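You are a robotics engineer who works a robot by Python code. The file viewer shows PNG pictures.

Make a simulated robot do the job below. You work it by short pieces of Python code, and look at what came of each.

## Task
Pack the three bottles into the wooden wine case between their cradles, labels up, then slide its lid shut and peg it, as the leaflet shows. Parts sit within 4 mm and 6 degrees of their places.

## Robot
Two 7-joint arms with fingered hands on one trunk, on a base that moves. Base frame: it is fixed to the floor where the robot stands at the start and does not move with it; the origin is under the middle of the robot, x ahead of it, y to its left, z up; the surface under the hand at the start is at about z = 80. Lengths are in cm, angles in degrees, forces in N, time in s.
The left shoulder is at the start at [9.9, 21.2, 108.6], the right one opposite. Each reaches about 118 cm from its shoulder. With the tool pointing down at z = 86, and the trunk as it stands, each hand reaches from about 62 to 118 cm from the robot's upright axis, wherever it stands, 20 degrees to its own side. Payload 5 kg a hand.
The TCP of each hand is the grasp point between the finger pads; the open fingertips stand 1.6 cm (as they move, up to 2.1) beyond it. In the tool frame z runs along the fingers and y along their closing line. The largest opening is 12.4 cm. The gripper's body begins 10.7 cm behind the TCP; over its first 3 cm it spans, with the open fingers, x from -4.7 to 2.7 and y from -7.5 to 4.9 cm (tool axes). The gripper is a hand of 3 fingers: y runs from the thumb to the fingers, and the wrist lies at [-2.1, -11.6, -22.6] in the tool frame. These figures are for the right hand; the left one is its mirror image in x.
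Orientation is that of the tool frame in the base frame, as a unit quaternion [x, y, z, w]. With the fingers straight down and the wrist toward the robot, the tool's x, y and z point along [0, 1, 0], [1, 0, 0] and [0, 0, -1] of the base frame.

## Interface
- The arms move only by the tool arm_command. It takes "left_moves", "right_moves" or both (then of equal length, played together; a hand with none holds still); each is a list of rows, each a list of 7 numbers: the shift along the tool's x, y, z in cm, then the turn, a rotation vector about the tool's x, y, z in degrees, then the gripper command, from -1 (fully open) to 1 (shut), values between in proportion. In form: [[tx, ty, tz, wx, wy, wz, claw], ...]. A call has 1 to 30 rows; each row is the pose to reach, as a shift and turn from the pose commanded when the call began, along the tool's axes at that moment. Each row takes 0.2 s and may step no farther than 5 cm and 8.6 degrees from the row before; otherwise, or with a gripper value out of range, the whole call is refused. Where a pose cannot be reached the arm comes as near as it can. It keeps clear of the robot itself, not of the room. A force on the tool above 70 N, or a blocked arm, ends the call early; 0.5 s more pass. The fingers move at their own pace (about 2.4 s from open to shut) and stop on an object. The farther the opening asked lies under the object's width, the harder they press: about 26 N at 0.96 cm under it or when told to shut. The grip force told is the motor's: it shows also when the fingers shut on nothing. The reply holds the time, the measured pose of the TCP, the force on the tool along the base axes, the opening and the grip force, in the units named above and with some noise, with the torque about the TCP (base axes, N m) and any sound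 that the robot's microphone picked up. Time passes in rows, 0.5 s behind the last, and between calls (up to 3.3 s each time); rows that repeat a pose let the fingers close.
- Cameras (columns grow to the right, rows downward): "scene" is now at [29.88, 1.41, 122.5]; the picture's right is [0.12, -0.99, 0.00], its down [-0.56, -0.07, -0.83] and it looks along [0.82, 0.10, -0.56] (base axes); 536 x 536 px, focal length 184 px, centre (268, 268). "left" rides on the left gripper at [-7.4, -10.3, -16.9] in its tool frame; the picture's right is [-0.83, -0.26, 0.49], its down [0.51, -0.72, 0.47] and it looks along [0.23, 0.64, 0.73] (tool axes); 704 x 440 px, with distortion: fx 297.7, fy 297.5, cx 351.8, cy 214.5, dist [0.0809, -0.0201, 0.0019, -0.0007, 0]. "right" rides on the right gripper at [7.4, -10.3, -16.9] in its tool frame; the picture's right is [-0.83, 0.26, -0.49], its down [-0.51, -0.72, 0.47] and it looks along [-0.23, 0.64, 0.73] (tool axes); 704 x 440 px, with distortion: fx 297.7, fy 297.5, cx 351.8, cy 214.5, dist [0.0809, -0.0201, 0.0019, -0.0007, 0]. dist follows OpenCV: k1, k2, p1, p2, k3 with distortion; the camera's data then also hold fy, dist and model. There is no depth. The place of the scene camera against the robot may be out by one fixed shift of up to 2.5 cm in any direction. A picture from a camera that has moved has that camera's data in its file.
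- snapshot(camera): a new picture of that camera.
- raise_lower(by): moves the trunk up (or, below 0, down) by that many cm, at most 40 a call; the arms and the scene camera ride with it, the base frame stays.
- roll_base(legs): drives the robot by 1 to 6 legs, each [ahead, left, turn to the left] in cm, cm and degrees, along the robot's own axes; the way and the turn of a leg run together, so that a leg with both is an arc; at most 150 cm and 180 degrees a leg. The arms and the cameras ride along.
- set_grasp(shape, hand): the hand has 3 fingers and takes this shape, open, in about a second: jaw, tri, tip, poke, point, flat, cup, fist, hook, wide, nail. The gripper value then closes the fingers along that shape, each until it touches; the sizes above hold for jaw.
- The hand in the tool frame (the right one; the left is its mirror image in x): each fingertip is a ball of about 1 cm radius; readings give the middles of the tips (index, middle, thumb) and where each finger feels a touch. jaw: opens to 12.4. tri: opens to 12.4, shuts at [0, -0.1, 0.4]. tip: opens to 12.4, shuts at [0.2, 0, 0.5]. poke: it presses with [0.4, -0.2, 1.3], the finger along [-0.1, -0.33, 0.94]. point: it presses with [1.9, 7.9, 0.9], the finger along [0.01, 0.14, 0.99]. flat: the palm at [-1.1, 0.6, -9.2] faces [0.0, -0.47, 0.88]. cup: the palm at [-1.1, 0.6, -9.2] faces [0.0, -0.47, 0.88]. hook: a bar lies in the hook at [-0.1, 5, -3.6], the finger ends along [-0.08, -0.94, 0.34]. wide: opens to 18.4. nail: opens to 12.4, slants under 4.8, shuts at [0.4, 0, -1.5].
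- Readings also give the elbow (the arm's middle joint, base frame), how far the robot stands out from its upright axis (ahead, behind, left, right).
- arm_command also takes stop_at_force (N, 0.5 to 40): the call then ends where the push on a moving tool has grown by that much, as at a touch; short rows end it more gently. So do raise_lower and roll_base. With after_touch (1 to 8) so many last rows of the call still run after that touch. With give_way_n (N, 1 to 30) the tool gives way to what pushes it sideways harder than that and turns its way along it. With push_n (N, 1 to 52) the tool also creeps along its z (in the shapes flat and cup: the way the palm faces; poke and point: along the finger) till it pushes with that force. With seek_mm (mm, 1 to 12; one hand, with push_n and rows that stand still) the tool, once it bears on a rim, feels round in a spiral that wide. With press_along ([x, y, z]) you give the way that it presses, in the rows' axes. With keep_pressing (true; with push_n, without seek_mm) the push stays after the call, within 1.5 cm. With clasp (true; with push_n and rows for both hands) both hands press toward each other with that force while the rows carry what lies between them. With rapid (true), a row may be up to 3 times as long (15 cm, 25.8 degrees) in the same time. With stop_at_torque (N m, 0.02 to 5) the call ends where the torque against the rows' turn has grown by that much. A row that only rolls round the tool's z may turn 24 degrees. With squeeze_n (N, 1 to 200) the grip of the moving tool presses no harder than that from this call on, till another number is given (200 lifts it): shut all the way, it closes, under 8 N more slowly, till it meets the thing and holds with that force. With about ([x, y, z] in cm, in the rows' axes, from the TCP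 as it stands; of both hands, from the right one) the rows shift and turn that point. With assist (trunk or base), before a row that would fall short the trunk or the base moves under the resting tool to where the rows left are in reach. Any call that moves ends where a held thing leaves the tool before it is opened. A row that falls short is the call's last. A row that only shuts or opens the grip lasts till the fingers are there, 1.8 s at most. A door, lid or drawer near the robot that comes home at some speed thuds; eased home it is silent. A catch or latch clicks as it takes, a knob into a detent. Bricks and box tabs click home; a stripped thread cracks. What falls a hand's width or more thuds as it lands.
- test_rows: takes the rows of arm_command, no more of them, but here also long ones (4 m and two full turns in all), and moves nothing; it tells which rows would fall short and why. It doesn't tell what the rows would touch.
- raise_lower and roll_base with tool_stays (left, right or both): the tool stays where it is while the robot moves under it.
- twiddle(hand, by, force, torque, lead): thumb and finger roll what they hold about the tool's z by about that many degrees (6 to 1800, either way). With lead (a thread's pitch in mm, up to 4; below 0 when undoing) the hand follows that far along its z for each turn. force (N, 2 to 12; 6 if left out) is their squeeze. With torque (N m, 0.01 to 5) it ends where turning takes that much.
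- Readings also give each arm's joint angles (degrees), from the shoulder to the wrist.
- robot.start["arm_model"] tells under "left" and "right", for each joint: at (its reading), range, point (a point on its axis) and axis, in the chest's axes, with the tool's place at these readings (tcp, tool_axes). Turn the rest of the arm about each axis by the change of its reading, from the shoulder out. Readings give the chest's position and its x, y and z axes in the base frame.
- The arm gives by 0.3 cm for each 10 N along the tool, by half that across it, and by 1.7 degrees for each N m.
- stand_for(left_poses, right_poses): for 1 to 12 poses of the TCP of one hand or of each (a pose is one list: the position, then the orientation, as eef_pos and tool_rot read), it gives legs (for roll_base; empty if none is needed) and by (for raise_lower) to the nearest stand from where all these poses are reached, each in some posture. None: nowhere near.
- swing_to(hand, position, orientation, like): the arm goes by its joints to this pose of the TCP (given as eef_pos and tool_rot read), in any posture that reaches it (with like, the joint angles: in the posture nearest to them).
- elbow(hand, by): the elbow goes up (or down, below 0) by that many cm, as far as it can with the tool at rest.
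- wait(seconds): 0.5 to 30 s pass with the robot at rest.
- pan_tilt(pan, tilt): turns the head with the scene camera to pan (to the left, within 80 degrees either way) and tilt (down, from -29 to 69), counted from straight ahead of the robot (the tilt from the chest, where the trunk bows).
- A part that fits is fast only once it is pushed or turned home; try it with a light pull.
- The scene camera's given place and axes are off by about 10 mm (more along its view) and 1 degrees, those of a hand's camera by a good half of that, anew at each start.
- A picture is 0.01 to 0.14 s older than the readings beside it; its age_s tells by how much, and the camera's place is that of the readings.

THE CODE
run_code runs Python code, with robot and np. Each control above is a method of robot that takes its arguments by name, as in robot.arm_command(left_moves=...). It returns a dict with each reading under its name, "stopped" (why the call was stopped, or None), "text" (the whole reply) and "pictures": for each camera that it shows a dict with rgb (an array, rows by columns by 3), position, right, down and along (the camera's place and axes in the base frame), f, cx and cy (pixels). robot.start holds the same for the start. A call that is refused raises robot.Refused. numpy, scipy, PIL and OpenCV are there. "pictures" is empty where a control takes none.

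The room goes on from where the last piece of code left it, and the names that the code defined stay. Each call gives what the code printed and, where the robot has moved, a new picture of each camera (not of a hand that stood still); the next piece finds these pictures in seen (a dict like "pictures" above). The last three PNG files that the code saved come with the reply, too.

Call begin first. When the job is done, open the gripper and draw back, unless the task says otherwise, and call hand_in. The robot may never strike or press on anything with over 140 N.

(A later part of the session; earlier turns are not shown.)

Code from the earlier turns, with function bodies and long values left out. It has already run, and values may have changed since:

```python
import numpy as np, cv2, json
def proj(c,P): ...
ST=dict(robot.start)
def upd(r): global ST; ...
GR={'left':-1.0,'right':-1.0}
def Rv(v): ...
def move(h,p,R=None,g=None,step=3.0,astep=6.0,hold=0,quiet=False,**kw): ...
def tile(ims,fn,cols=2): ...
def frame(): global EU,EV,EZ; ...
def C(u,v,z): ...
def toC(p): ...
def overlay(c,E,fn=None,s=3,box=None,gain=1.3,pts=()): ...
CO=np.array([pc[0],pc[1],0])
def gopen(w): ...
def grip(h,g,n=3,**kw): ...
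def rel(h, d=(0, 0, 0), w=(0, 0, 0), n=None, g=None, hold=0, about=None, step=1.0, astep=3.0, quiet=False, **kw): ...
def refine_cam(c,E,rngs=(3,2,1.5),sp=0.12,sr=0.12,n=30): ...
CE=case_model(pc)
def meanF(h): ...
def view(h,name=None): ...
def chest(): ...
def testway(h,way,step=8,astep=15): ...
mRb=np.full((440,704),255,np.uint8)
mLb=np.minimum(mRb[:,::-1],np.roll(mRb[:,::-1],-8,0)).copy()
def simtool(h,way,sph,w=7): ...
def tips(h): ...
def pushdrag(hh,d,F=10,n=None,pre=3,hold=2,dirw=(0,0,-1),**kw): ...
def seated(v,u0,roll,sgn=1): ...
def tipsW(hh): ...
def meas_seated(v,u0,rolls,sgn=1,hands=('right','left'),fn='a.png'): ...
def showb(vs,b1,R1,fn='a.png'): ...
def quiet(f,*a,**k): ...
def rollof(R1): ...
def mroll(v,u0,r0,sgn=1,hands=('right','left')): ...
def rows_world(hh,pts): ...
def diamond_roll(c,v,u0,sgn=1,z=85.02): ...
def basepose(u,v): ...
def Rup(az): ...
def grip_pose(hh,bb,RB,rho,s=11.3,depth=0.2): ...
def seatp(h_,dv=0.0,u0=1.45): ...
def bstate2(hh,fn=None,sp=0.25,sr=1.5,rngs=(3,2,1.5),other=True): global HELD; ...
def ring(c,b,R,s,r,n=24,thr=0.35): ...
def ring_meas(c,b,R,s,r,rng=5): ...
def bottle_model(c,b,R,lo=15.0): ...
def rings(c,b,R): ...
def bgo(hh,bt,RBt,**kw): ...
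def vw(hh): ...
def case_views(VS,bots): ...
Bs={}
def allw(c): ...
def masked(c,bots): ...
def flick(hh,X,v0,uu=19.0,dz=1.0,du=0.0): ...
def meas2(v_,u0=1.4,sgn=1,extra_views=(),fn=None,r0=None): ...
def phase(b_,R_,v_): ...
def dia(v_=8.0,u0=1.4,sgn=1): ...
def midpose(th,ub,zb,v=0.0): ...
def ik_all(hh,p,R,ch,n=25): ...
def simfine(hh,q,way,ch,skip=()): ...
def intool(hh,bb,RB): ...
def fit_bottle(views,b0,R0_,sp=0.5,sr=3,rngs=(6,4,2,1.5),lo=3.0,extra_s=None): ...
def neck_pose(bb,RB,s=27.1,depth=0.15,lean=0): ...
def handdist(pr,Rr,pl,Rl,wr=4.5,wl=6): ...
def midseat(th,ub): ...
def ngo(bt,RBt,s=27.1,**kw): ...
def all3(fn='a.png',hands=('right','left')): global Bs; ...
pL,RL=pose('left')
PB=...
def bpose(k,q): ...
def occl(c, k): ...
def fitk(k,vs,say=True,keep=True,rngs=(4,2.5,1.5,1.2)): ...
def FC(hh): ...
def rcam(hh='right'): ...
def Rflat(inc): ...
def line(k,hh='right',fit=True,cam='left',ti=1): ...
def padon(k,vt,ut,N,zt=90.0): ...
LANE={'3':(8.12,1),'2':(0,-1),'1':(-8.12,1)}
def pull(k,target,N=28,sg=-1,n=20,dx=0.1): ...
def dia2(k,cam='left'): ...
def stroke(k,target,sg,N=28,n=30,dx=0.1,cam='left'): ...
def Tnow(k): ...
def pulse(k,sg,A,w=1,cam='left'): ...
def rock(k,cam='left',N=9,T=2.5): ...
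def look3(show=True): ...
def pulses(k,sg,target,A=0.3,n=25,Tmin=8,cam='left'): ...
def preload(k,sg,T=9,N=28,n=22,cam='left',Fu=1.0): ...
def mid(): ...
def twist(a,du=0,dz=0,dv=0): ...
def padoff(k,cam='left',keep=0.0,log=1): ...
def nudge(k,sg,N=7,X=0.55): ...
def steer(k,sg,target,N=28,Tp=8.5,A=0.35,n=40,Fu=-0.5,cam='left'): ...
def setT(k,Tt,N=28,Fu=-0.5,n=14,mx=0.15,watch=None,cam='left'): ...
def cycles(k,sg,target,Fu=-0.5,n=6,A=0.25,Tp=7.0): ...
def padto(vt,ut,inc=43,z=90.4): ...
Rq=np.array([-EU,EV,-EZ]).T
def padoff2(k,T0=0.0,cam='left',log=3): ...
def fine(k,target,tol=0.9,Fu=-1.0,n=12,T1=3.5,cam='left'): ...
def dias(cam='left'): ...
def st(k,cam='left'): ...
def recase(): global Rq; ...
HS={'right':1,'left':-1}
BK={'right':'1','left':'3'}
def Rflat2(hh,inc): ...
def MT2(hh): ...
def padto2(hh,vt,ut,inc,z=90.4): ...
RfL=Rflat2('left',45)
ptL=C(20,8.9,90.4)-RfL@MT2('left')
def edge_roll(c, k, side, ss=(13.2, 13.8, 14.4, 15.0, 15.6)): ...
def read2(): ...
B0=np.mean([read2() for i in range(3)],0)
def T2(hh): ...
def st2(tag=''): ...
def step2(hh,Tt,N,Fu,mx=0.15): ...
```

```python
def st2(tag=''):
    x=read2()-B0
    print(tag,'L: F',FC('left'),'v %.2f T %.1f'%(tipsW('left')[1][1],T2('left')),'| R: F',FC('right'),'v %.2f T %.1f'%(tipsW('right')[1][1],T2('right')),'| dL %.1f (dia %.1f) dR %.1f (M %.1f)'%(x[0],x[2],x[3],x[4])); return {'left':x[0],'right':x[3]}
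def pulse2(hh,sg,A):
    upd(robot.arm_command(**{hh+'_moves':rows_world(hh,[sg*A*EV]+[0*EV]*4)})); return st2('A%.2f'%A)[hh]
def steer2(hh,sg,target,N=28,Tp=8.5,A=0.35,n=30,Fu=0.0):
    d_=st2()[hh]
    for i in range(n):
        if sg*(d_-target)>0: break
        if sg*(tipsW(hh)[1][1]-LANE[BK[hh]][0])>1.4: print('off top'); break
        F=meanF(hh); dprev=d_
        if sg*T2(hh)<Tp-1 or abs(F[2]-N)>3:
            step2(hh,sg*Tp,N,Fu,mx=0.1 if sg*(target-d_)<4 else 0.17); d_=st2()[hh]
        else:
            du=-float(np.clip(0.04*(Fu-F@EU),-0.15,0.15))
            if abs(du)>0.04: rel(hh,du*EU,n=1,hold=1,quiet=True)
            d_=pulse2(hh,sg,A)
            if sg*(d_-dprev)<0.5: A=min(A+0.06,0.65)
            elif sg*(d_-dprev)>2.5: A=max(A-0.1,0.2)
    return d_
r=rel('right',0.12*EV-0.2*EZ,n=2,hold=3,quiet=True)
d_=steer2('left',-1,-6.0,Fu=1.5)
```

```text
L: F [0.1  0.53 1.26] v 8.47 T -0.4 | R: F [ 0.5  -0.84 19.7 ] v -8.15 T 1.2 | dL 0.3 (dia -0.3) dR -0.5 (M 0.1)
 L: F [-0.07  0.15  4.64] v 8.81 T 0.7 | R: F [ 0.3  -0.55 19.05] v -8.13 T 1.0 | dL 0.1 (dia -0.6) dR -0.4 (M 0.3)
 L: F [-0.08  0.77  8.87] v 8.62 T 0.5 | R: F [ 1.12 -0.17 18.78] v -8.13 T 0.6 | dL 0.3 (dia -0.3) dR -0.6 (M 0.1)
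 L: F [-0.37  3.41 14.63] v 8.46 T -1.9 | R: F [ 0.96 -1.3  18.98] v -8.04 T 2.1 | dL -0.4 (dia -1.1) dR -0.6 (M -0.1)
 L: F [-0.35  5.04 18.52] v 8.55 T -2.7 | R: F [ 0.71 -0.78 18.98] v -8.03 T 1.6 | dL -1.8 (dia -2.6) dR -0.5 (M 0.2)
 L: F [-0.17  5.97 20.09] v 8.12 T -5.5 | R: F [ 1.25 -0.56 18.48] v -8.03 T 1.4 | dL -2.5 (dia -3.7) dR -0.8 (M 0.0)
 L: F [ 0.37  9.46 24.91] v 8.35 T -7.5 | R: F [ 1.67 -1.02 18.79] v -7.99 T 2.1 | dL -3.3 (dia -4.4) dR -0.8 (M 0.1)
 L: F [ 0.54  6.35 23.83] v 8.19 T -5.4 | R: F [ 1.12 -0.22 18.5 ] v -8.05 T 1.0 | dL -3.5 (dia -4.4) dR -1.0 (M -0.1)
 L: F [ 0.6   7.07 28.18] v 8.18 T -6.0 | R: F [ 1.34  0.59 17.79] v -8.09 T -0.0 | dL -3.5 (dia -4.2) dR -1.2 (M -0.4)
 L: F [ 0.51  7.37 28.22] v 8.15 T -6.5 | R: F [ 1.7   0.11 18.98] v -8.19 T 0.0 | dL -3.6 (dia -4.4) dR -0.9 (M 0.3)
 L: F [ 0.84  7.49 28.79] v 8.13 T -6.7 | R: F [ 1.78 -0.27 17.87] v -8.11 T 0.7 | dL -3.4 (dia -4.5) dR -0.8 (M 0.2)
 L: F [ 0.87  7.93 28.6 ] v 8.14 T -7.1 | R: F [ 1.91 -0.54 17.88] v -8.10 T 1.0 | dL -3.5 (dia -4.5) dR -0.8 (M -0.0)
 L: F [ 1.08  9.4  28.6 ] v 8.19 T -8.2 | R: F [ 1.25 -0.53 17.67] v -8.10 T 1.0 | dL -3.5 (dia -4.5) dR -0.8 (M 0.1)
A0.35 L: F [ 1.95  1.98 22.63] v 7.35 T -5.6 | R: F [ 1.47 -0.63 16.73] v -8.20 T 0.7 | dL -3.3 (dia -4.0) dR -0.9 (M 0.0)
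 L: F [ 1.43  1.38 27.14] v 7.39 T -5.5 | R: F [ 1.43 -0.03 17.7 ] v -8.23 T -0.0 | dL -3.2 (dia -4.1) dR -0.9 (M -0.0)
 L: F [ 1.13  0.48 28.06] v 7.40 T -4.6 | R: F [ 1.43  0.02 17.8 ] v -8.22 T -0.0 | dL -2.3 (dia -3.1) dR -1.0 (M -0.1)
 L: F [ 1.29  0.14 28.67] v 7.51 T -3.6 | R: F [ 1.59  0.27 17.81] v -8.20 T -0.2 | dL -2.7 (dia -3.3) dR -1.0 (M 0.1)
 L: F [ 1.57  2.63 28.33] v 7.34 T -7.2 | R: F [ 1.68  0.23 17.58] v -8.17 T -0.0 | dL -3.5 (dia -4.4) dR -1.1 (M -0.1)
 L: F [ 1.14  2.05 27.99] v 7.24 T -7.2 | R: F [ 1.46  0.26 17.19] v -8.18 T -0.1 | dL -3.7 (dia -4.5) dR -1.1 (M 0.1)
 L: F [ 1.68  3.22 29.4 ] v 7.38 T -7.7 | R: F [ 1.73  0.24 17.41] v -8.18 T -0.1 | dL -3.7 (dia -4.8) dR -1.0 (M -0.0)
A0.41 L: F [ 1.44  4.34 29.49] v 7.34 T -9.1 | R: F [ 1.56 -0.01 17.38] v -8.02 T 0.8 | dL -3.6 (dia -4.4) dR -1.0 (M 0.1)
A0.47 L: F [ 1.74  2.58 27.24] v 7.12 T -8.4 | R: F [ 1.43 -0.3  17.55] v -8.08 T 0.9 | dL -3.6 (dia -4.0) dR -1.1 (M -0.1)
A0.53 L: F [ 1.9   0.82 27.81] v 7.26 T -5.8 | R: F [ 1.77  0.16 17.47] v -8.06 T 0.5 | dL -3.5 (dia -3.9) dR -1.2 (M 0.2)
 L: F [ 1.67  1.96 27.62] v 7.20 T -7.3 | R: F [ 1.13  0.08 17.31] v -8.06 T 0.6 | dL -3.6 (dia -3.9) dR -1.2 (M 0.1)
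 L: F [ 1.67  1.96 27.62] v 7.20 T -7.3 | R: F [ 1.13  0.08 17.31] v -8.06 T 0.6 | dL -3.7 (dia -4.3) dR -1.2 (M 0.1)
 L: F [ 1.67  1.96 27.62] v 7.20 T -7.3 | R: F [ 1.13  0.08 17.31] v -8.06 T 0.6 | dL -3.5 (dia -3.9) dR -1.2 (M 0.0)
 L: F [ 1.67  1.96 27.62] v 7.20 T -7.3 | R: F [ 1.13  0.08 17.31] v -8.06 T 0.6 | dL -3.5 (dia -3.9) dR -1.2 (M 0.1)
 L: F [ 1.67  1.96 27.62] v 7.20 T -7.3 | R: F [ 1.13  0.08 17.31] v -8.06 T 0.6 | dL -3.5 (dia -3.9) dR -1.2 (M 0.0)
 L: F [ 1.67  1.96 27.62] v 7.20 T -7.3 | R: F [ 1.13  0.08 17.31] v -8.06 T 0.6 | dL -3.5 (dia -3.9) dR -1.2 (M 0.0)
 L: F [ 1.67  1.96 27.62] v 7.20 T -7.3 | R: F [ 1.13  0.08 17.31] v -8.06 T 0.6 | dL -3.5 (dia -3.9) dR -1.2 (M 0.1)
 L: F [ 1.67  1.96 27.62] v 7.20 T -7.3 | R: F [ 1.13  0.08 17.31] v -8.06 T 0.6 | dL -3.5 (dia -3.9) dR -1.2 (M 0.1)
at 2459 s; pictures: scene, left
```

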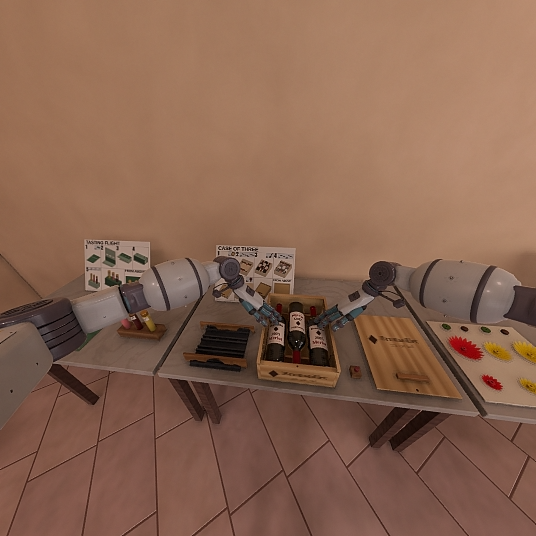

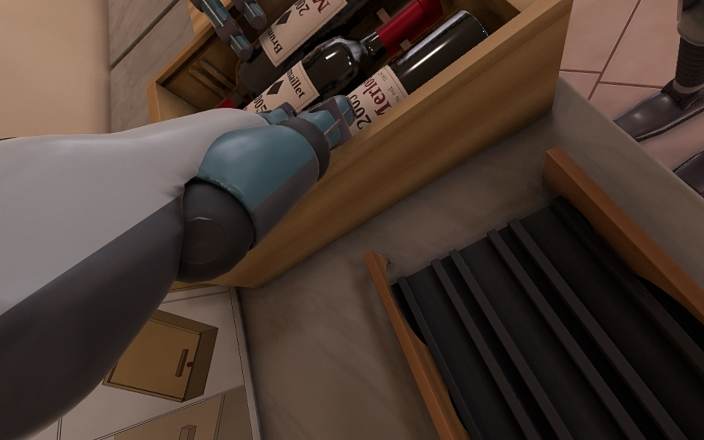

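```python
def off2(hh,T0=0.0,log=3,lift=4):
    for i in range(12):
        F=meanF(hh)
        if F[2]<2.5: break
        beta=(tipsW(hh)[1][1]-LANE[BK[hh]][0])/4.2; e=T0*F[2]/28-T2(hh); eu=-0.02*F[2]-F@EU; dz=0.5
        r=rel(hh,dz*EZ+float(np.clip(0.03*e,-0.12,0.12)+dz*(0.1*HS[hh]+0.4*beta))*EV-float(np.clip(0.04*eu-0.05*dz,-0.1,0.1))*EU,n=3,hold=2,quiet=True)
        if i%log==log-1: st2()
    r=rel(hh,lift*EZ,step=1,hold=2,quiet=True); return st2('off')
def step2(hh,Tt,N,Fu,mx=0.15):
    F=meanF(hh); dz=float(np.clip((N-F[2])*0.06,-0.25,0.45)) if abs(F[2]-N)>1.5 else 0
    Tc=np.sign(Tt)*min(abs(Tt),0.27*(F[2]+8*dz)); e=Tc-T2(hh)
    if abs(F[2]-N)<2.5 and abs(e)<0.9: return False
    du=-float(np.clip(0.04*(Fu*F[2]/N-F@EU)+0.08*dz,-0.15,0.15))
    rel(hh,(float(np.clip(0.04*e,-mx,mx))-0.15*dz*HS[hh])*EV-dz*EZ+du*EU,n=2,hold=2,quiet=True); return True
off2('left',log=9,lift=1.5)
padto2('left',9.4,20.4,49)
for i in range(5): step2('left',-2,20,1.0); st2()
d_=steer2('left',-1,-6.0,Fu=1.5,N=29,A=0.3,n=20)
```

```text
off L: F [0.15 0.13 0.14] v 7.79 T -0.1 | R: F [-0.61 -0.63 19.13] v -8.16 T 0.9 | dL -0.7 (dia -1.1) dR -1.7 (M -3.9)
 L: F [0.41 1.77 5.66] v 8.91 T -0.6 | R: F [ 0.24 -0.73 19.49] v -8.20 T 0.8 | dL -2.3 (dia -3.0) dR -2.9 (M 0.1)
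 L: F [ 0.25  2.89 10.35] v 8.66 T -1.3 | R: F [ 0.44 -0.24 18.72] v -7.94 T 1.5 | dL -3.3 (dia -4.0) dR -3.0 (M 0.0)
 L: F [ 0.12  3.99 14.52] v 8.81 T -1.3 | R: F [ 0.61 -0.11 18.73] v -8.12 T 0.5 | dL -3.3 (dia -4.2) dR -2.8 (M 0.3)
 L: F [ 0.38  5.43 18.02] v 8.82 T -2.0 | R: F [ 0.78 -0.69 18.85] v -8.11 T 1.2 | dL -3.5 (dia -4.3) dR -3.1 (M -0.1)
 L: F [ 0.38  5.43 18.02] v 8.82 T -2.0 | R: F [ 0.78 -0.69 18.85] v -8.11 T 1.2 | dL -3.4 (dia -4.2) dR -3.1 (M -0.1)
 L: F [ 0.38  5.43 18.02] v 8.82 T -2.0 | R: F [ 0.78 -0.69 18.85] v -8.11 T 1.2 | dL -3.4 (dia -4.2) dR -3.1 (M -0.1)
 L: F [-0.31  6.19 20.64] v 8.73 T -2.7 | R: F [ 1.42 -0.35 18.01] v -8.12 T 0.8 | dL -3.6 (dia -4.4) dR -3.1 (M 0.2)
Traceback (most recent call last):
  File "code238", line 10, in read2
    cr,cl=rcam('right'),rcam('left')
                        ~~~~^^^^^^^^
  File "code181", line 7, in rcam
    c=quiet(refine_cam,masked(vw(hh),Bs.values()),CE,rngs=(2.5,1.5),sp=0.08,sr=0.08); c['mask']=mRb if hh=='right' else mLb; return c
  File "code96", line 3, in quiet
    with contextlib.redirect_stdout(io.StringIO()): return f(*a,**k)
                                                           ~^^^^^^^^
  File "code28", line 19, in refine_cam
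    Pw,uv,nr=[np.vstack([o[i] for o in obs]) for i in range(3)]
              ~~~~~~~~~^^^^^^^^^^^^^^^^^^^^^
ValueError: need at least one array to concatenate
at 2490 s; pictures: scene, left
```

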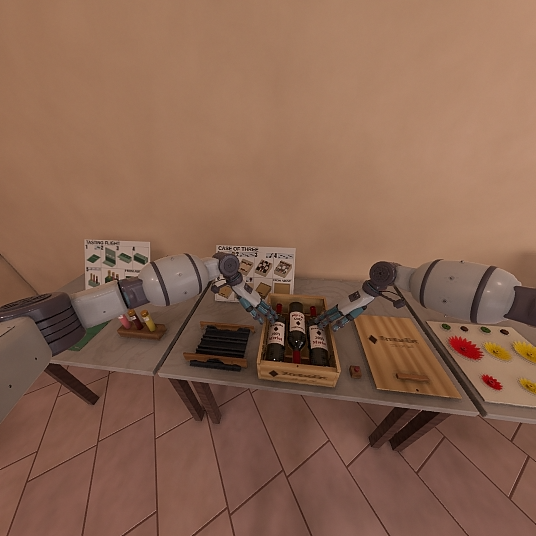

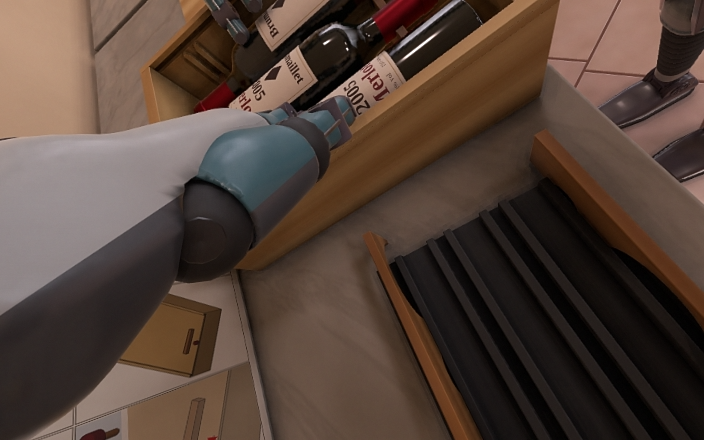

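```python
def rcam(hh='right'):
    c0=vw(hh)
    try: c=quiet(refine_cam,masked(c0,Bs.values()),CE,rngs=(2.5,1.5),sp=0.08,sr=0.08)
    except Exception: c=c0
    c['mask']=mRb if hh=='right' else mLb; return c
d_=steer2('left',-1,-6.0,Fu=1.5,N=29,A=0.3,n=16)
```

```text
L: F [-0.35  9.24 25.27] v 8.78 T -4.7 | R: F [ 1.03 -1.51 18.17] v -8.33 T 1.0 | dL -4.2 (dia -5.3) dR 0.5 (M 3.1)
 L: F [-0.31  9.5  26.55] v 8.80 T -4.6 | R: F [ 1.34 -0.37 17.56] v -8.09 T 0.9 | dL -3.7 (dia -4.5) dR -3.2 (M 0.1)
 L: F [-0.6  10.48 28.58] v 8.79 T -5.3 | R: F [ 1.55 -0.77 17.08] v -8.06 T 1.4 | dL -3.6 (dia -4.3) dR -3.2 (M -0.0)
 L: F [ 0.3  11.22 29.05] v 8.75 T -6.2 | R: F [ 1.02 -1.58 17.61] v -8.13 T 2.0 | dL -3.5 (dia -4.7) dR -3.3 (M -0.1)
 L: F [ 0.83 10.95 28.66] v 8.70 T -6.3 | R: F [ 1.3  -0.16 16.7 ] v -8.07 T 0.8 | dL -3.6 (dia -4.6) dR -3.3 (M 0.1)
 L: F [ 0.76 11.4  29.05] v 8.58 T -7.5 | R: F [ 1.44 -0.34 17.33] v -8.17 T 0.5 | dL -4.2 (dia -5.2) dR -3.3 (M 0.2)
A0.30 L: F [ 1.11 12.14 28.57] v 8.53 T -8.7 | R: F [ 1.02 -0.77 17.05] v -8.11 T 1.2 | dL -5.0 (dia -6.1) dR -3.2 (M -0.0)
A0.30 L: F [ 0.7  11.35 27.99] v 8.74 T -6.6 | R: F [ 1.08 -1.03 17.57] v -8.09 T 1.6 | dL -5.1 (dia -6.3) dR -3.3 (M 0.1)
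 L: F [ 0.78 11.71 28.42] v 8.64 T -7.5 | R: F [ 0.92 -0.47 17.23] v -8.11 T 0.9 | dL -5.4 (dia -6.6) dR -3.5 (M -0.1)
 L: F [ 0.78 11.71 28.42] v 8.64 T -7.5 | R: F [ 0.92 -0.47 17.23] v -8.11 T 0.9 | dL -5.4 (dia -6.6) dR -3.5 (M -0.1)
 L: F [ 0.78 11.71 28.42] v 8.64 T -7.5 | R: F [ 0.92 -0.47 17.23] v -8.11 T 0.9 | dL -5.4 (dia -6.6) dR -3.5 (M -0.1)
 L: F [ 0.78 11.71 28.42] v 8.64 T -7.5 | R: F [ 0.92 -0.47 17.23] v -8.11 T 0.9 | dL -5.4 (dia -6.6) dR -3.5 (M -0.1)
 L: F [ 0.78 11.71 28.42] v 8.64 T -7.5 | R: F [ 0.92 -0.47 17.23] v -8.11 T 0.9 | dL -5.4 (dia -6.6) dR -3.5 (M -0.1)
 L: F [ 0.78 11.71 28.42] v 8.64 T -7.5 | R: F [ 0.92 -0.47 17.23] v -8.11 T 0.9 | dL -5.4 (dia -6.6) dR -3.5 (M -0.1)
 L: F [ 0.78 11.71 28.42] v 8.64 T -7.5 | R: F [ 0.92 -0.47 17.23] v -8.11 T 0.9 | dL -5.4 (dia -6.6) dR -3.5 (M -0.1)
 L: F [ 0.78 11.71 28.42] v 8.64 T -7.5 | R: F [ 0.92 -0.47 17.23] v -8.11 T 0.9 | dL -5.4 (dia -6.6) dR -3.5 (M -0.1)
 L: F [ 0.78 11.71 28.42] v 8.64 T -7.5 | R: F [ 0.92 -0.47 17.23] v -8.11 T 0.9 | dL -5.4 (dia -6.6) dR -3.5 (M -0.1)
at 2499 s; pictures: scene
```

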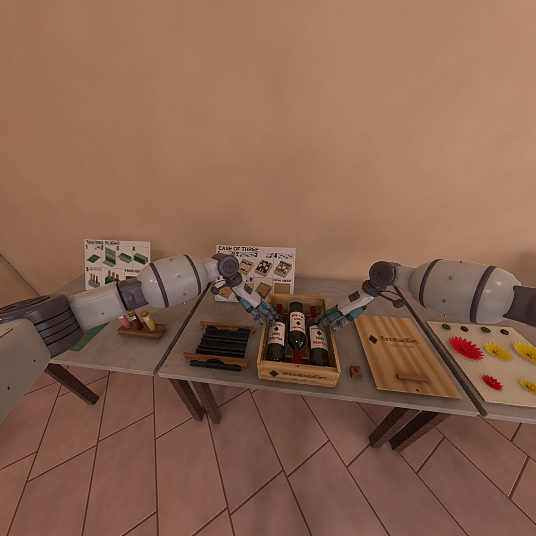

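```python
def steer2(hh,sg,target,N=28,Tp=8.5,A=0.35,n=30,Fu=0.0):
    d_=st2()[hh]
    for i in range(n):
        if sg*(d_-target)>0: break
        if sg*(tipsW(hh)[1][1]-LANE[BK[hh]][0])>1.4: print('off top'); break
        F=meanF(hh); dprev=d_
        if (sg*T2(hh)<Tp-1 or abs(F[2]-N)>3) and step2(hh,sg*Tp,N,Fu,mx=0.1 if sg*(target-d_)<4 else 0.17): d_=st2()[hh]
        else:
            du=-float(np.clip(0.04*(Fu-F@EU),-0.15,0.15))
            if abs(du)>0.03: rel(hh,du*EU,n=1,hold=1,quiet=True)
            d_=pulse2(hh,sg,A)
            if sg*(d_-dprev)<0.5: A=min(A+0.06,0.65)
            elif sg*(d_-dprev)>2.0: A=max(A-0.1,0.2)
    return d_
d_=steer2('left',-1,-7.2,Fu=2.0,N=29,A=0.3,n=16)
for i in range(8):
    if not step2('left',-1.5,28,1.5,mx=0.12): break
    st2('relax')
```

```text
L: F [ 0.78 11.71 28.42] v 8.64 T -7.5 | R: F [ 0.92 -0.47 17.23] v -8.11 T 0.9 | dL -5.4 (dia -6.6) dR -3.5 (M -0.1)
A0.30 L: F [ 1.38 11.28 29.07] v 8.60 T -7.3 | R: F [ 0.8  -0.67 17.17] v -8.11 T 1.1 | dL -5.5 (dia -6.8) dR -3.1 (M 0.4)
A0.36 L: F [ 1.47 11.   28.57] v 8.71 T -6.3 | R: F [ 0.7  -0.81 17.19] v -8.11 T 1.3 | dL -7.0 (dia -7.9) dR -3.1 (M 0.3)
 L: F [ 1.8   9.63 28.03] v 8.51 T -6.4 | R: F [ 1.01  0.17 16.5 ] v -8.10 T 0.3 | dL -8.1 (dia -9.3) dR -3.5 (M 0.0)
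relax L: F [ 2.24  7.49 28.09] v 8.31 T -5.6 | R: F [ 0.58 -0.04 16.68] v -8.00 T 0.9 | dL -9.5 (dia -10.5) dR -3.4 (M 0.3)
relax L: F [ 2.43  3.86 26.87] v 8.44 T -1.2 | R: F [ 0.84  0.81 16.57] v -8.05 T -0.2 | dL -10.1 (dia -11.0) dR -3.6 (M -0.1)
at 2509 s; pictures: scene
```

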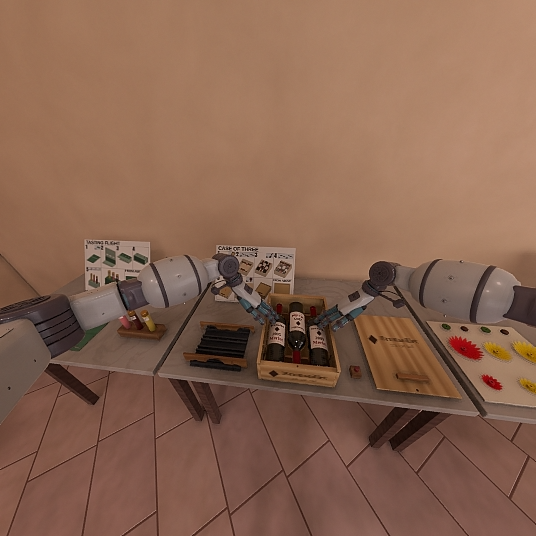

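```python
off2('left',T0=0.7,log=2); off2('right',T0=0.5,log=2)
r=move('left',C(20,22,103),RfL,quiet=True)
r=upd(robot.set_grasp(shape='tri',hand='left')); r=grip('left',gopen(8.4),n=4)
r=move('left',pL,RL,quiet=True)
r=move('right',C(20.3,-14,101),Rq,hold=2,quiet=True)
recase(); vs=look3(False)
```

```text
L: F [ 1.73  1.28 19.55] v 8.45 T 0.7 | R: F [ 0.23  0.51 17.07] v -8.04 T 0.2 | dL -9.7 (dia -10.4) dR -3.6 (M 0.1)
 L: F [ 0.76  0.68 10.99] v 8.60 T 0.8 | R: F [ 0.07  1.15 17.62] v -7.95 T 0.0 | dL -6.1 (dia -5.5) dR -3.8 (M 0.0)
 L: F [0.62 0.79 2.46] v 8.72 T -0.4 | R: F [-0.76  0.34 18.87] v -8.00 T 0.7 | dL -5.7 (dia -5.4) dR -3.7 (M -0.0)
off L: F [-0.33  0.16  0.23] v 9.04 T -0.1 | R: F [-0.88  0.93 18.02] v -7.98 T 0.1 | dL -4.7 (dia -4.1) dR -3.5 (M -10.6)
 L: F [-0.52  0.08  0.02] v 9.08 T -0.1 | R: F [-0.11  1.82 10.71] v -8.09 T -1.5 | dL -4.7 (dia -4.7) dR -4.1 (M -10.6)
 L: F [ 0.46 -0.28 -0.07] v 9.14 T 0.3 | R: F [-0.36  0.64  2.52] v -8.17 T -0.6 | dL -4.0 (dia -3.7) dR -4.1 (M -10.4)
off L: F [ 0.17 -0.52 -0.57] v 9.17 T 0.4 | R: F [0.15 0.19 0.44] v -7.99 T -0.2 | dL -4.2 (dia -4.1) dR -3.7 (M -9.9)
5 163 med 0.26 [54.07 10.28  8.6 ]
2.5 155 med 0.19 [54.07 10.28  8.6 ]
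1.5 150 med 0.16 [54.07 10.28  8.61]
dia R/L [2.1 2.5] 3 u 1.64 v_body 7.97 v_neck 7.98 roll 4.2 z 85.02 | psi 6.6
dia R/L [-12.5 -11.9] 2 u 31.50 v_body 0.02 v_neck -0.31 roll -10.5 z 85.03 | psi -10.8
dia R/L [-11.5 -10.3] 1 u 1.54 v_body -8.33 v_neck -8.19 roll -8.2 z 84.95 | psi -4.9
at 2540 s; pictures: scene, right, left
```

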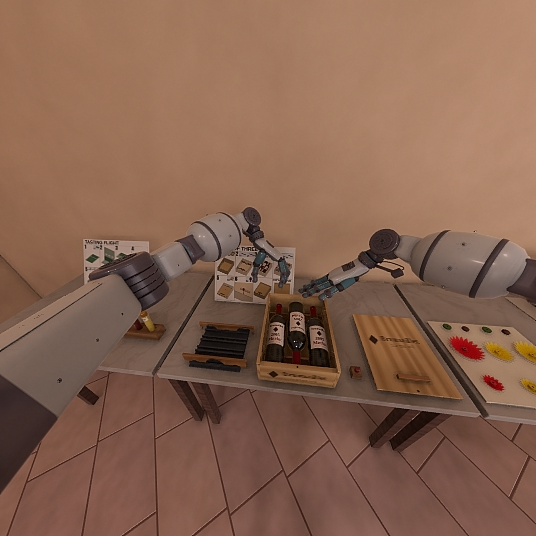

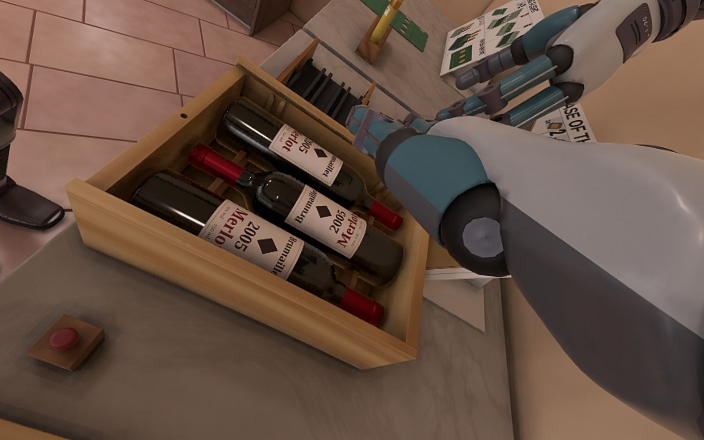

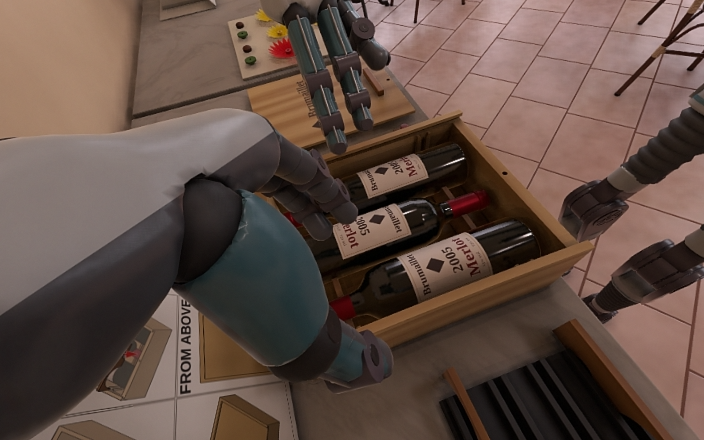

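```python
AA=np.arange(-70,70.01,0.5); SS=np.arange(6.9,12.2,0.05)
def unwrap(c,k,A=AA,S=SS):
    sg=LANE[k][1]; a,s=np.meshgrid(np.radians(A),S); nrm=np.cos(a)[...,None]*EZ+np.sin(a)[...,None]*EV
    Pw=C(PB[k][0],LANE[k][0],85.0)+s[...,None]*sg*EU+3.66*nrm; P2=Pw.reshape(-1,3); uv=proj(c,P2).astype(np.float32)
    im=cv2.remap(c['rgb'].astype(np.float32)[...,1],uv[:,0].reshape(a.shape),uv[:,1].reshape(a.shape),cv2.INTER_CUBIC)
    dv=c['position']-Pw; ok=(dv*nrm).sum(2)/np.linalg.norm(dv,axis=2)>0.4
    m=cv2.remap(c['mask'].astype(np.uint8),uv[:,0].reshape(a.shape),uv[:,1].reshape(a.shape),cv2.INTER_NEAREST)>0
    # hidden by the near side wall?
    t_=(91.15-Pw[...,2])/dv[...,2]; vv=((Pw+t_[...,None]*dv-CO)@EV); ok&=np.abs(vv)<12.2
    return im,ok&m
TPL={}
for k,c in (('1',vs[0]),('3',vs[1])):
    im,ok=unwrap(c,k); d0=np.mean([diamond_roll(v_,LANE[k][0],PB[k][0],1,z=85.0) for v_ in vs]); TPL[k]=(im,ok,d0); print(k,d0,AA[ok.any(0)][[0,-1]])
tile([cv2.resize(np.dstack([np.clip(im*1.4*(0.4+0.6*ok),0,255).astype(np.uint8)]*3),None,fx=3,fy=3) for im,ok,_ in TPL.values()],'a.png',1)
from scipy.ndimage import gaussian_filter
def hp(im,ok):
    w=ok.astype(np.float32); lo=gaussian_filter(im*w,10)/np.maximum(gaussian_filter(w,10),1e-3); x=(im/np.maximum(lo,5)-1)*w
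    return gaussian_filter(x,1.2)
def tmatch(c,k,full=False):
    T0,m0,d0=TPL[k]; im,m=unwrap(c,k); m0=m0&(np.abs(AA-d0)<50)[None]
    a=hp(T0,m0); b=hp(im,m); sh=np.arange(-50,51); su=np.arange(-10,11); Sc=np.full((len(su),len(sh)),-1.0)
    from scipy.signal import fftconvolve as fc
    f=lambda x,y: fc(x,y[::-1,::-1],'full')
    num=f(b*m,a*m0); den=np.sqrt(np.maximum(f(b*b*m,m0*1.0),1e-6)*np.maximum(f(m*1.0,a*a*m0),1e-6)); cnt=f(m*1.0,m0*1.0)
    N_=np.where(cnt>2500,num/den,-1); cy,cx=a.shape[0]-1,a.shape[1]-1; Sc=N_[cy-10:cy+11,cx-50:cx+51]
    i,j=np.unravel_index(np.argmax(Sc),Sc.shape); j=np.clip(j,1,99); o=0.5*(Sc[i,j-1]-Sc[i,j+1])/(Sc[i,j-1]-2*Sc[i,j]+Sc[i,j+1]-1e-9)
    res=d0+(j-50+o)*0.5
    return (res,PB[k][0]+(i-10)*0.05,Sc[i,j]) if full else res
for k in '13':
    for c in vs: print(k,np.round(tmatch(c,k,True),2))
```

```text
1 -10.83165883158162 [-42.  34.]
3 2.282531789057917 [-42.  55.]
1 [-10.83   1.54   1.  ]
1 [-9.16  1.44  0.83]
3 [2.81 1.74 0.82]
3 [2.28 1.64 1.  ]
at 2540 s; pictures: a.png
```

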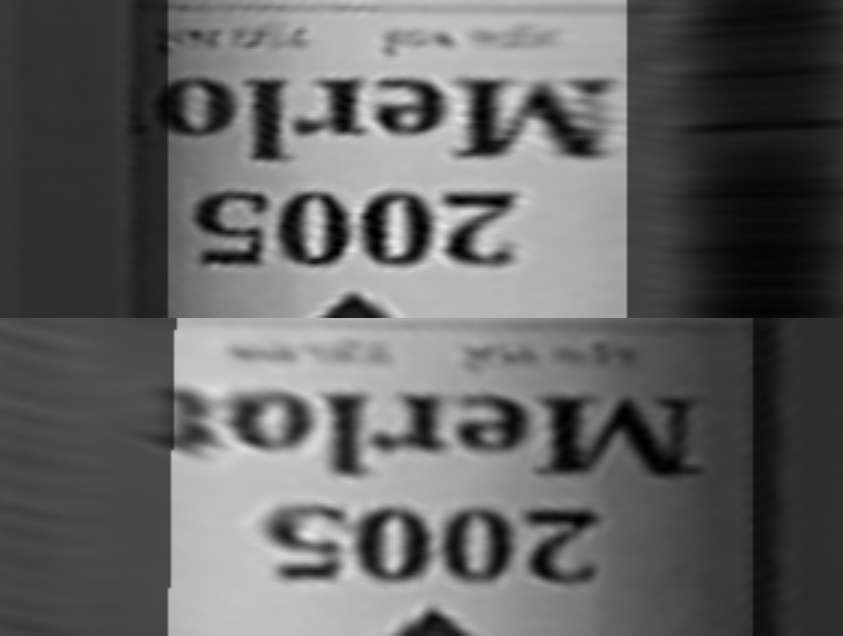

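```python
mRf=mRb.copy(); cv2.fillPoly(mRf,[np.array([[338,112],[356,96],[440,108],[704,130],[704,440],[420,290],[365,185],[340,140]],np.int32)],0)
mLf=mLb.copy(); cv2.fillPoly(mLf,[np.array([[364,110],[350,88],[260,100],[0,130],[0,440],[270,290],[340,180],[364,135]],np.int32)],0)
def fcam(hh):
    c=view(hh); c['mask']=mRf if hh=='right' else mLf
    try: c2=quiet(refine_cam,c,CE,rngs=(2.5,1.5),sp=0.08,sr=0.05)
    except Exception: c2=c
    c2['mask']=c['mask']; return c2
def read3():
    cr,cl=fcam('right'),fcam('left'); a=tmatch(cl,'3',True); b=tmatch(cr,'1',True)
    return np.array([a[0],a[1],b[0],b[1],diamond_roll(cr,0,PB['2'][0],-1,z=85.0),diamond_roll(cl,0,PB['2'][0],-1,z=85.0),a[2],b[2]])
move('right',C(20,-21,98),Rflat2('right',47),quiet=True)
move('left',C(20,22,103),RfL,quiet=True)
r=upd(robot.set_grasp(shape='flat',hand='left')); GR['left']=-1.0
move('left',C(20,22,98),RfL,quiet=True,hold=3)
def padto2(hh,vt,ut,inc,z=90.4,touch=True):
    Rf=Rflat2(hh,inc); pt=C(ut,vt,z)-Rf@MT2(hh)
    r=move(hh,pt+3.5*EZ,Rf,quiet=True,step=2,stop_at_force=6); assert not r['stopped'],r['stopped']
    r=move(hh,pt,Rf,step=1.0,stop_at_force=5,hold=2,quiet=True); assert not r['stopped'],r['stopped']
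    for i in range(2):
        t_=tipsW(hh)[1]; r=rel(hh,(vt-t_[1])*EV+(ut-t_[0])*EU+(90.0-t_[2])*EZ*i,hold=2,quiet=True)
    for i in range(8*touch):
        r=rel(hh,-0.2*EZ,n=1,hold=3,quiet=True)
        if meanF(hh)[2]>1.2: break
padto2('right',-9.2,20.2,49,touch=False); padto2('left',8.9,20.3,48,touch=False)
for i in range(3): print(np.round(read3(),2))
B3=np.mean([read3() for i in range(3)],0)
```

```text
[  1.9    1.74  -9.66   1.54 -11.04 -13.31   0.94   0.98]
[  1.9    1.74  -9.65   1.54 -11.03 -13.22   0.94   0.97]
[  1.9    1.74  -9.65   1.54 -11.03 -13.17   0.94   0.97]
at 2556 s; pictures: scene, right, left
```

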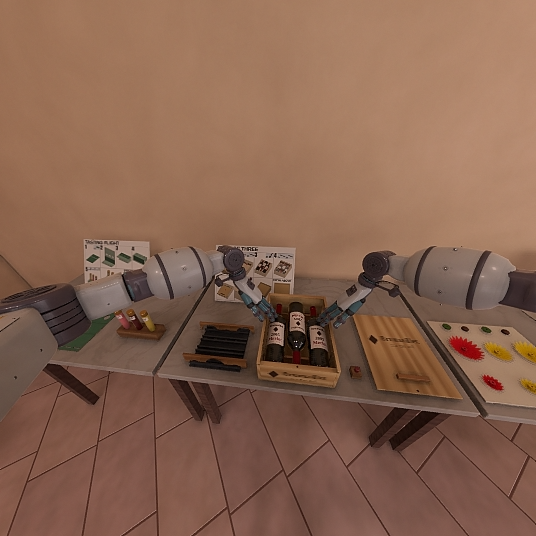

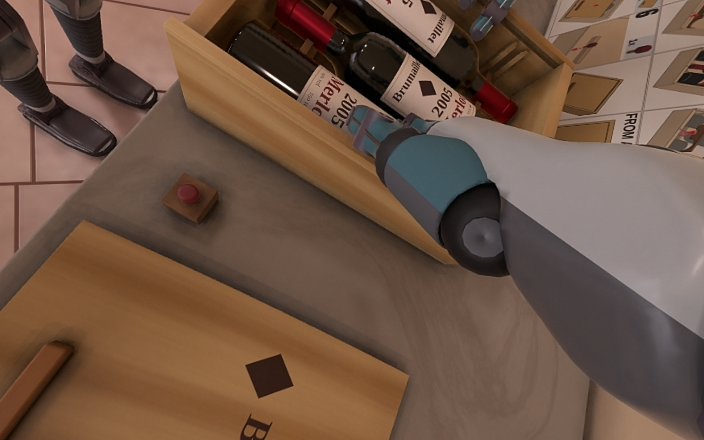

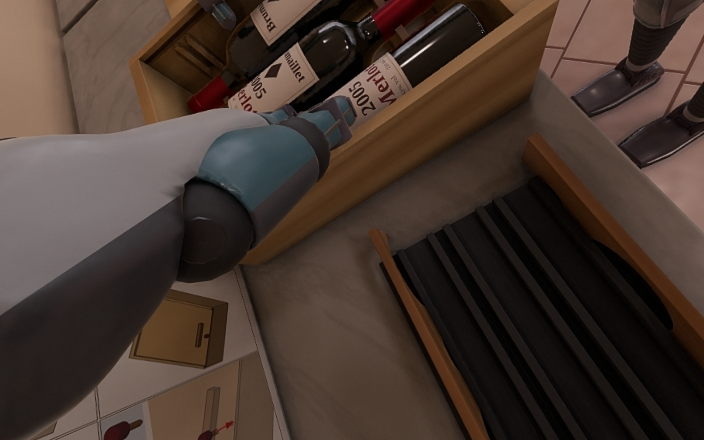

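```python
def st3(tag=''):
    x=read3()-B3; D={'left':x[0]+4.8,'right':x[2]-9.7}
    print(tag,'L N %.0f Fu %.1f v %.2f T %.1f d %.1f u %.2f (M %.1f)'%(meanF('left')[2],FC('left')[0],tipsW('left')[1][1],T2('left'),D['left'],1.64+x[1],x[5]),'| R N %.0f Fu %.1f v %.2f T %.1f d %.1f u %.2f (M %.1f)'%(meanF('right')[2],FC('right')[0],tipsW('right')[1][1],T2('right'),D['right'],1.54+x[3],x[4])); return D
def dvec(hh,Tt,N,Fu,mx=0.15,dzm=0.45):
    F=meanF(hh); dz=float(np.clip((N-F[2])*0.06,-dzm,dzm)) if abs(F[2]-N)>1.5 else 0
    Tc=np.sign(Tt)*min(abs(Tt),0.27*max(F[2]+8*dz,0)); e=Tc-T2(hh) if F[2]>1.5 else 0
    ok=abs(F[2]-N)<2.5 and abs(e)<0.9
    if abs(e)<0.6: e=0
    du=-float(np.clip(0.03*(Fu*F[2]/N-F@EU)+0.08*dz,-0.15,0.15)); beta=(tipsW(hh)[1][1]-LANE[BK[hh]][0])/4.2
    ff=-(0.13*HS[hh]+0.3*beta)*dz if F[2]>1.5 else 0
    return (float(np.clip(0.04*e,-mx,mx))+ff)*EV-dz*EZ+du*EU,ok
def both(dl,dr,n=2,hold=2,pl=None,pr=None):
    L=[dl*i/n for i in range(1,n+1)]; R_=[dr*i/n for i in range(1,n+1)]
    if pl is not None or pr is not None:
        L+=[dl+(0 if pl is None else pl*EV)]; R_+=[dr+(0 if pr is None else pr*EV)]; hold=4
    L+=[dl]*hold; R_+=[dr]*hold
    return upd(robot.arm_command(left_moves=rows_world('left',L),right_moves=rows_world('right',R_)))
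both(0*EV,0*EV,n=1,hold=3)
for i in range(14):
    dl,okl=dvec('left',-1.5,24,1.0); dr,okr=dvec('right',7.5,28,0.5)
    if okl and okr: break
    both(dl,dr); D=st3()
    if D['right']>-2: break
```

```text
L N -0 Fu 0.4 v 8.91 T 0.0 d 4.9 u 1.64 (M -0.2) | R N 0 Fu 0.0 v -9.06 T 0.2 d -9.5 u 1.54 (M -0.0)
 L N 2 Fu 0.2 v 8.77 T -0.2 d 4.1 u 1.64 (M -0.1) | R N 3 Fu 0.7 v -9.19 T 0.3 d -9.5 u 1.54 (M 0.3)
 L N 7 Fu 0.6 v 8.61 T -1.2 d 0.6 u 1.64 (M -0.3) | R N 8 Fu 0.4 v -8.96 T 2.0 d -8.6 u 1.54 (M 0.2)
 L N 11 Fu 0.9 v 8.75 T -1.7 d 0.7 u 1.59 (M -0.0) | R N 11 Fu -0.0 v -8.91 T 3.2 d -4.8 u 1.54 (M -0.0)
 L N 14 Fu 1.1 v 8.66 T -2.2 d 0.6 u 1.64 (M 0.4) | R N 14 Fu 0.3 v -8.88 T 3.4 d -4.7 u 1.54 (M -0.1)
 L N 18 Fu 1.1 v 8.62 T -2.3 d 0.5 u 1.64 (M -0.1) | R N 18 Fu 0.1 v -8.90 T 4.8 d -3.7 u 1.54 (M -0.1)
 L N 20 Fu 0.7 v 8.59 T -1.6 d 0.7 u 1.59 (M 0.6) | R N 21 Fu 0.7 v -8.79 T 3.4 d -3.0 u 1.54 (M 0.0)
 L N 21 Fu 1.0 v 8.88 T 0.8 d 1.9 u 1.64 (M 0.3) | R N 25 Fu -0.3 v -8.85 T 4.5 d -2.6 u 1.54 (M -0.1)
 L N 23 Fu 1.3 v 8.85 T -1.9 d 1.9 u 1.59 (M 0.9) | R N 27 Fu -1.0 v -8.78 T 6.4 d -2.0 u 1.54 (M 0.3)
at 2571 s; pictures: scene, right, left
```

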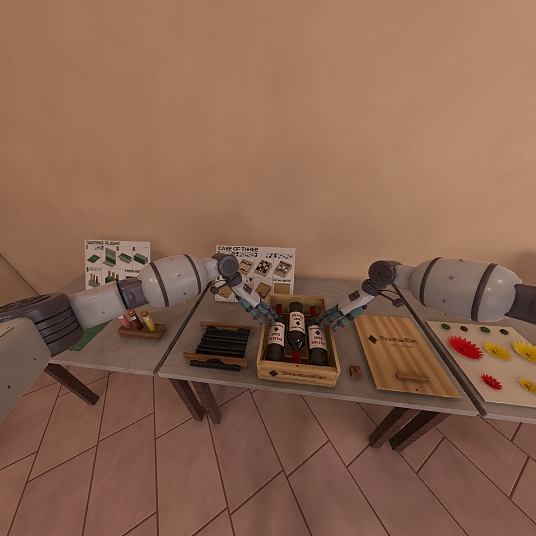

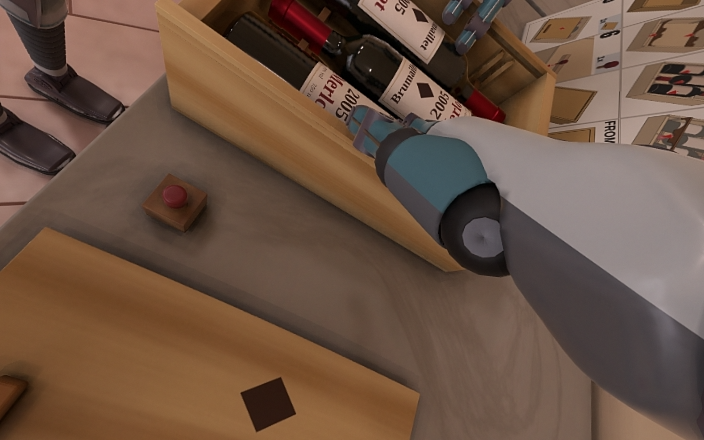

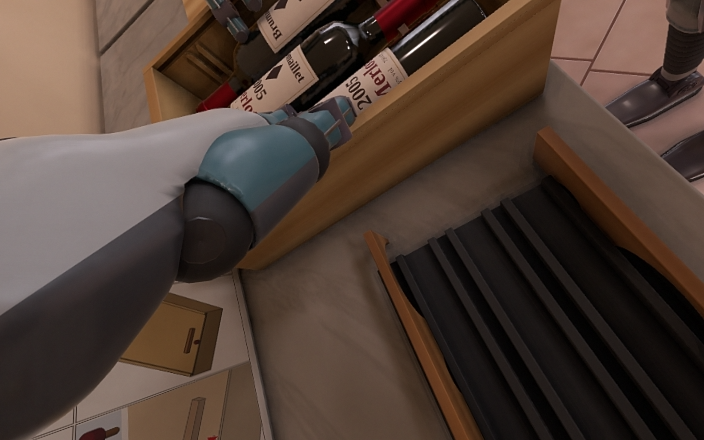

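```python
def drive(TG,Tp=7.5,A0=0.3,n=25,N=28,Fu={'left':1.8,'right':0.5}):
    # TG: hand -> (direction, loaded target) or None (just hold)
    A={k:A0 for k in HS}; done={k:TG.get(k) is None for k in HS}; sgn={k:(TG[k][0] if TG.get(k) else HS[k]) for k in HS}; D=st3('start'); calm=0
    for i in range(n):
        for k in HS:
            if not done[k] and sgn[k]*(D[k]-TG[k][1])>0: done[k]=True; print('   ',k,'done')
            if not done[k] and sgn[k]*(tipsW(k)[1][1]-LANE[BK[k]][0])>1.2: done[k]=True; print('   ',k,'off top')
        mv={}; pu={}; oks=[]
        for k in HS:
            mv[k],ok=dvec(k,sgn[k]*(1.0 if done[k] else Tp),N,Fu[k] if not done[k] else 0.5*Fu[k],mx=0.12); oks.append(ok)
            pu[k]=sgn[k]*A[k] if (not done[k] and sgn[k]*T2(k)>Tp-1.3 and abs(meanF(k)[2]-N)<3) else None
        if all(done.values()) and all(oks): break
        both(mv['left'],mv['right'],pl=pu['left'],pr=pu['right']); D0=D; D=st3('P'+''.join(k[0] for k in HS if pu[k]).ljust(2))
        for k in HS:
            if pu[k]:
                e=sgn[k]*(D[k]-D0[k]); A[k]=min(A[k]+0.06,0.6) if e<0.4 else (max(A[k]-0.1,0.2) if e>1.8 else A[k])
    return D
D=drive({'left':(-1,-1.3),'right':(1,1.0)})
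```

```text
start L N 23 Fu 1.3 v 8.85 T -1.9 d 1.5 u 1.59 (M 1.2) | R N 27 Fu -1.0 v -8.78 T 6.4 d -1.1 u 1.54 (M 0.4)
Pr  L N 26 Fu 0.8 v 8.64 T -3.8 d 1.2 u 1.64 (M 1.3) | R N 26 Fu -0.2 v -8.79 T 5.9 d -1.0 u 1.54 (M 0.4)
P   L N 27 Fu 0.4 v 8.62 T -5.7 d 1.0 u 1.59 (M 0.8) | R N 26 Fu 0.1 v -9.02 T 4.9 d -1.2 u 1.54 (M 0.4)
P   L N 27 Fu 0.4 v 8.61 T -7.2 d 0.6 u 1.64 (M 0.9) | R N 29 Fu 0.3 v -8.95 T 7.6 d -0.8 u 1.54 (M 0.4)
Prl L N 27 Fu 1.1 v 8.61 T -6.7 d 0.2 u 1.54 (M 0.9) | R N 28 Fu 0.5 v -8.66 T 7.4 d 1.1 u 1.54 (M 0.4)
    right done
Pl  L N 28 Fu 1.2 v 8.71 T -6.1 d -0.4 u 1.59 (M 1.1) | R N 28 Fu 0.4 v -8.71 T 7.7 d 2.2 u 1.54 (M 0.5)
P   L N 28 Fu 1.3 v 8.48 T -6.1 d -2.5 u 1.54 (M 0.6) | R N 26 Fu 0.5 v -8.61 T 5.8 d 3.4 u 1.49 (M 0.4)
    left done
P   L N 26 Fu 1.3 v 8.32 T -3.2 d -4.6 u 1.49 (M 0.4) | R N 25 Fu 0.6 v -8.59 T 1.4 d 5.2 u 1.49 (M 0.3)
P   L N 27 Fu 1.4 v 8.28 T -1.6 d -5.0 u 1.39 (M 0.7) | R N 27 Fu 0.6 v -8.68 T -2.4 d 2.9 u 1.44 (M -0.1)
P   L N 27 Fu 0.7 v 8.35 T -0.4 d -4.3 u 1.39 (M 0.7) | R N 28 Fu 0.5 v -8.38 T 0.4 d 5.2 u 1.44 (M 0.3)
at 2594 s; pictures: scene, left
```

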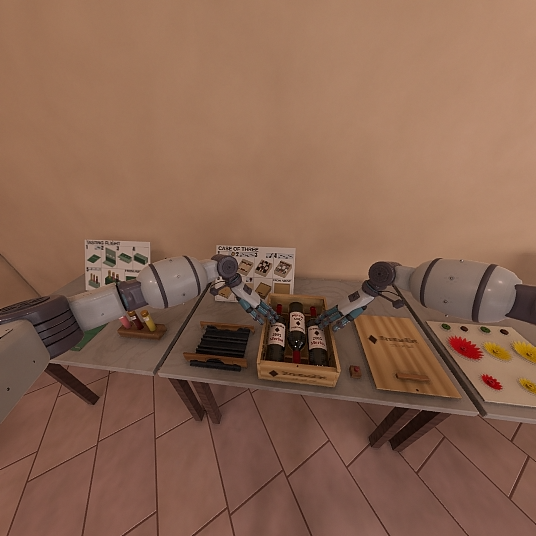

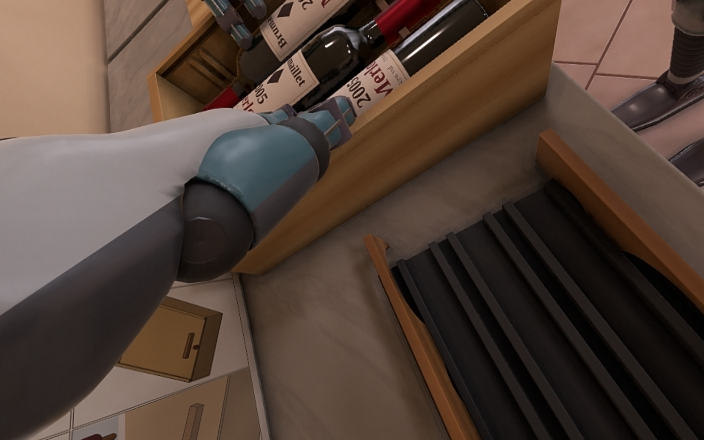

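```python
def offboth(TL,TR,n=14):
    for i in range(n):
        mv={}
        for k,Tt in (('left',TL),('right',TR)):
            F=meanF(k)
            if F[2]<1.5: mv[k]=0.4*EZ; continue
            beta=(tipsW(k)[1][1]-LANE[BK[k]][0])/4.2; e=Tt*min(1,F[2]/14)-T2(k); dz=0.4
            mv[k]=dz*EZ+float(np.clip(0.03*e,-0.1,0.1)+dz*(0.12*HS[k]+0.35*beta))*EV-float(np.clip(-0.03*(F@EU)-0.06*dz,-0.1,0.1))*EU
        if all(meanF(k)[2]<1.5 for k in HS): break
        both(mv['left'],mv['right'],n=2,hold=2); D=st3()
    both(0.8*EZ,0.8*EZ); return st3('off')
D=offboth(1.5,-1.5)
```

```text
L N 24 Fu 0.3 v 8.48 T 1.5 d -1.5 u 1.34 (M 0.1) | R N 24 Fu 0.1 v -8.56 T -1.7 d 4.8 u 1.39 (M -0.0)
 L N 21 Fu 0.4 v 8.54 T 1.2 d -3.5 u 1.34 (M 0.5) | R N 21 Fu -0.6 v -8.51 T -2.6 d 7.3 u 1.39 (M 0.0)
 L N 18 Fu -0.1 v 8.61 T 0.7 d -3.0 u 1.29 (M 0.4) | R N 18 Fu 0.4 v -8.44 T -2.0 d 7.6 u 1.39 (M -0.1)
 L N 14 Fu 0.0 v 8.54 T 1.2 d -3.2 u 1.29 (M -0.3) | R N 14 Fu -0.3 v -8.57 T -2.9 d 6.2 u 1.34 (M -1.4)
 L N 11 Fu -0.1 v 8.63 T 0.9 d -2.2 u 1.29 (M -0.1) | R N 11 Fu 0.3 v -8.39 T -2.0 d 8.8 u 1.29 (M -0.0)
 L N 8 Fu -0.2 v 8.67 T 0.8 d -1.4 u 1.34 (M 0.3) | R N 8 Fu 0.4 v -8.40 T -2.0 d 9.0 u 1.34 (M -0.0)
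 L N 5 Fu -0.0 v 8.81 T 0.8 d 0.5 u 1.34 (M -0.1) | R N 5 Fu 0.2 v -8.63 T -2.4 d 8.6 u 1.39 (M -0.1)
 L N 2 Fu -0.0 v 8.80 T 0.0 d -2.3 u 1.39 (M -0.4) | R N 3 Fu -0.2 v -8.75 T -0.4 d 10.3 u 1.39 (M 0.0)
 L N 0 Fu 0.1 v 9.07 T -0.2 d 1.9 u 1.29 (M 0.3) | R N 1 Fu 0.1 v -9.08 T -0.0 d 9.9 u 1.34 (M 0.2)
off L N 1 Fu -0.0 v 8.75 T 0.1 d 2.1 u 1.29 (M 0.4) | R N 0 Fu -0.3 v -8.53 T -0.1 d 10.1 u 1.34 (M 0.1)
at 2622 s; pictures: scene, right, left
```

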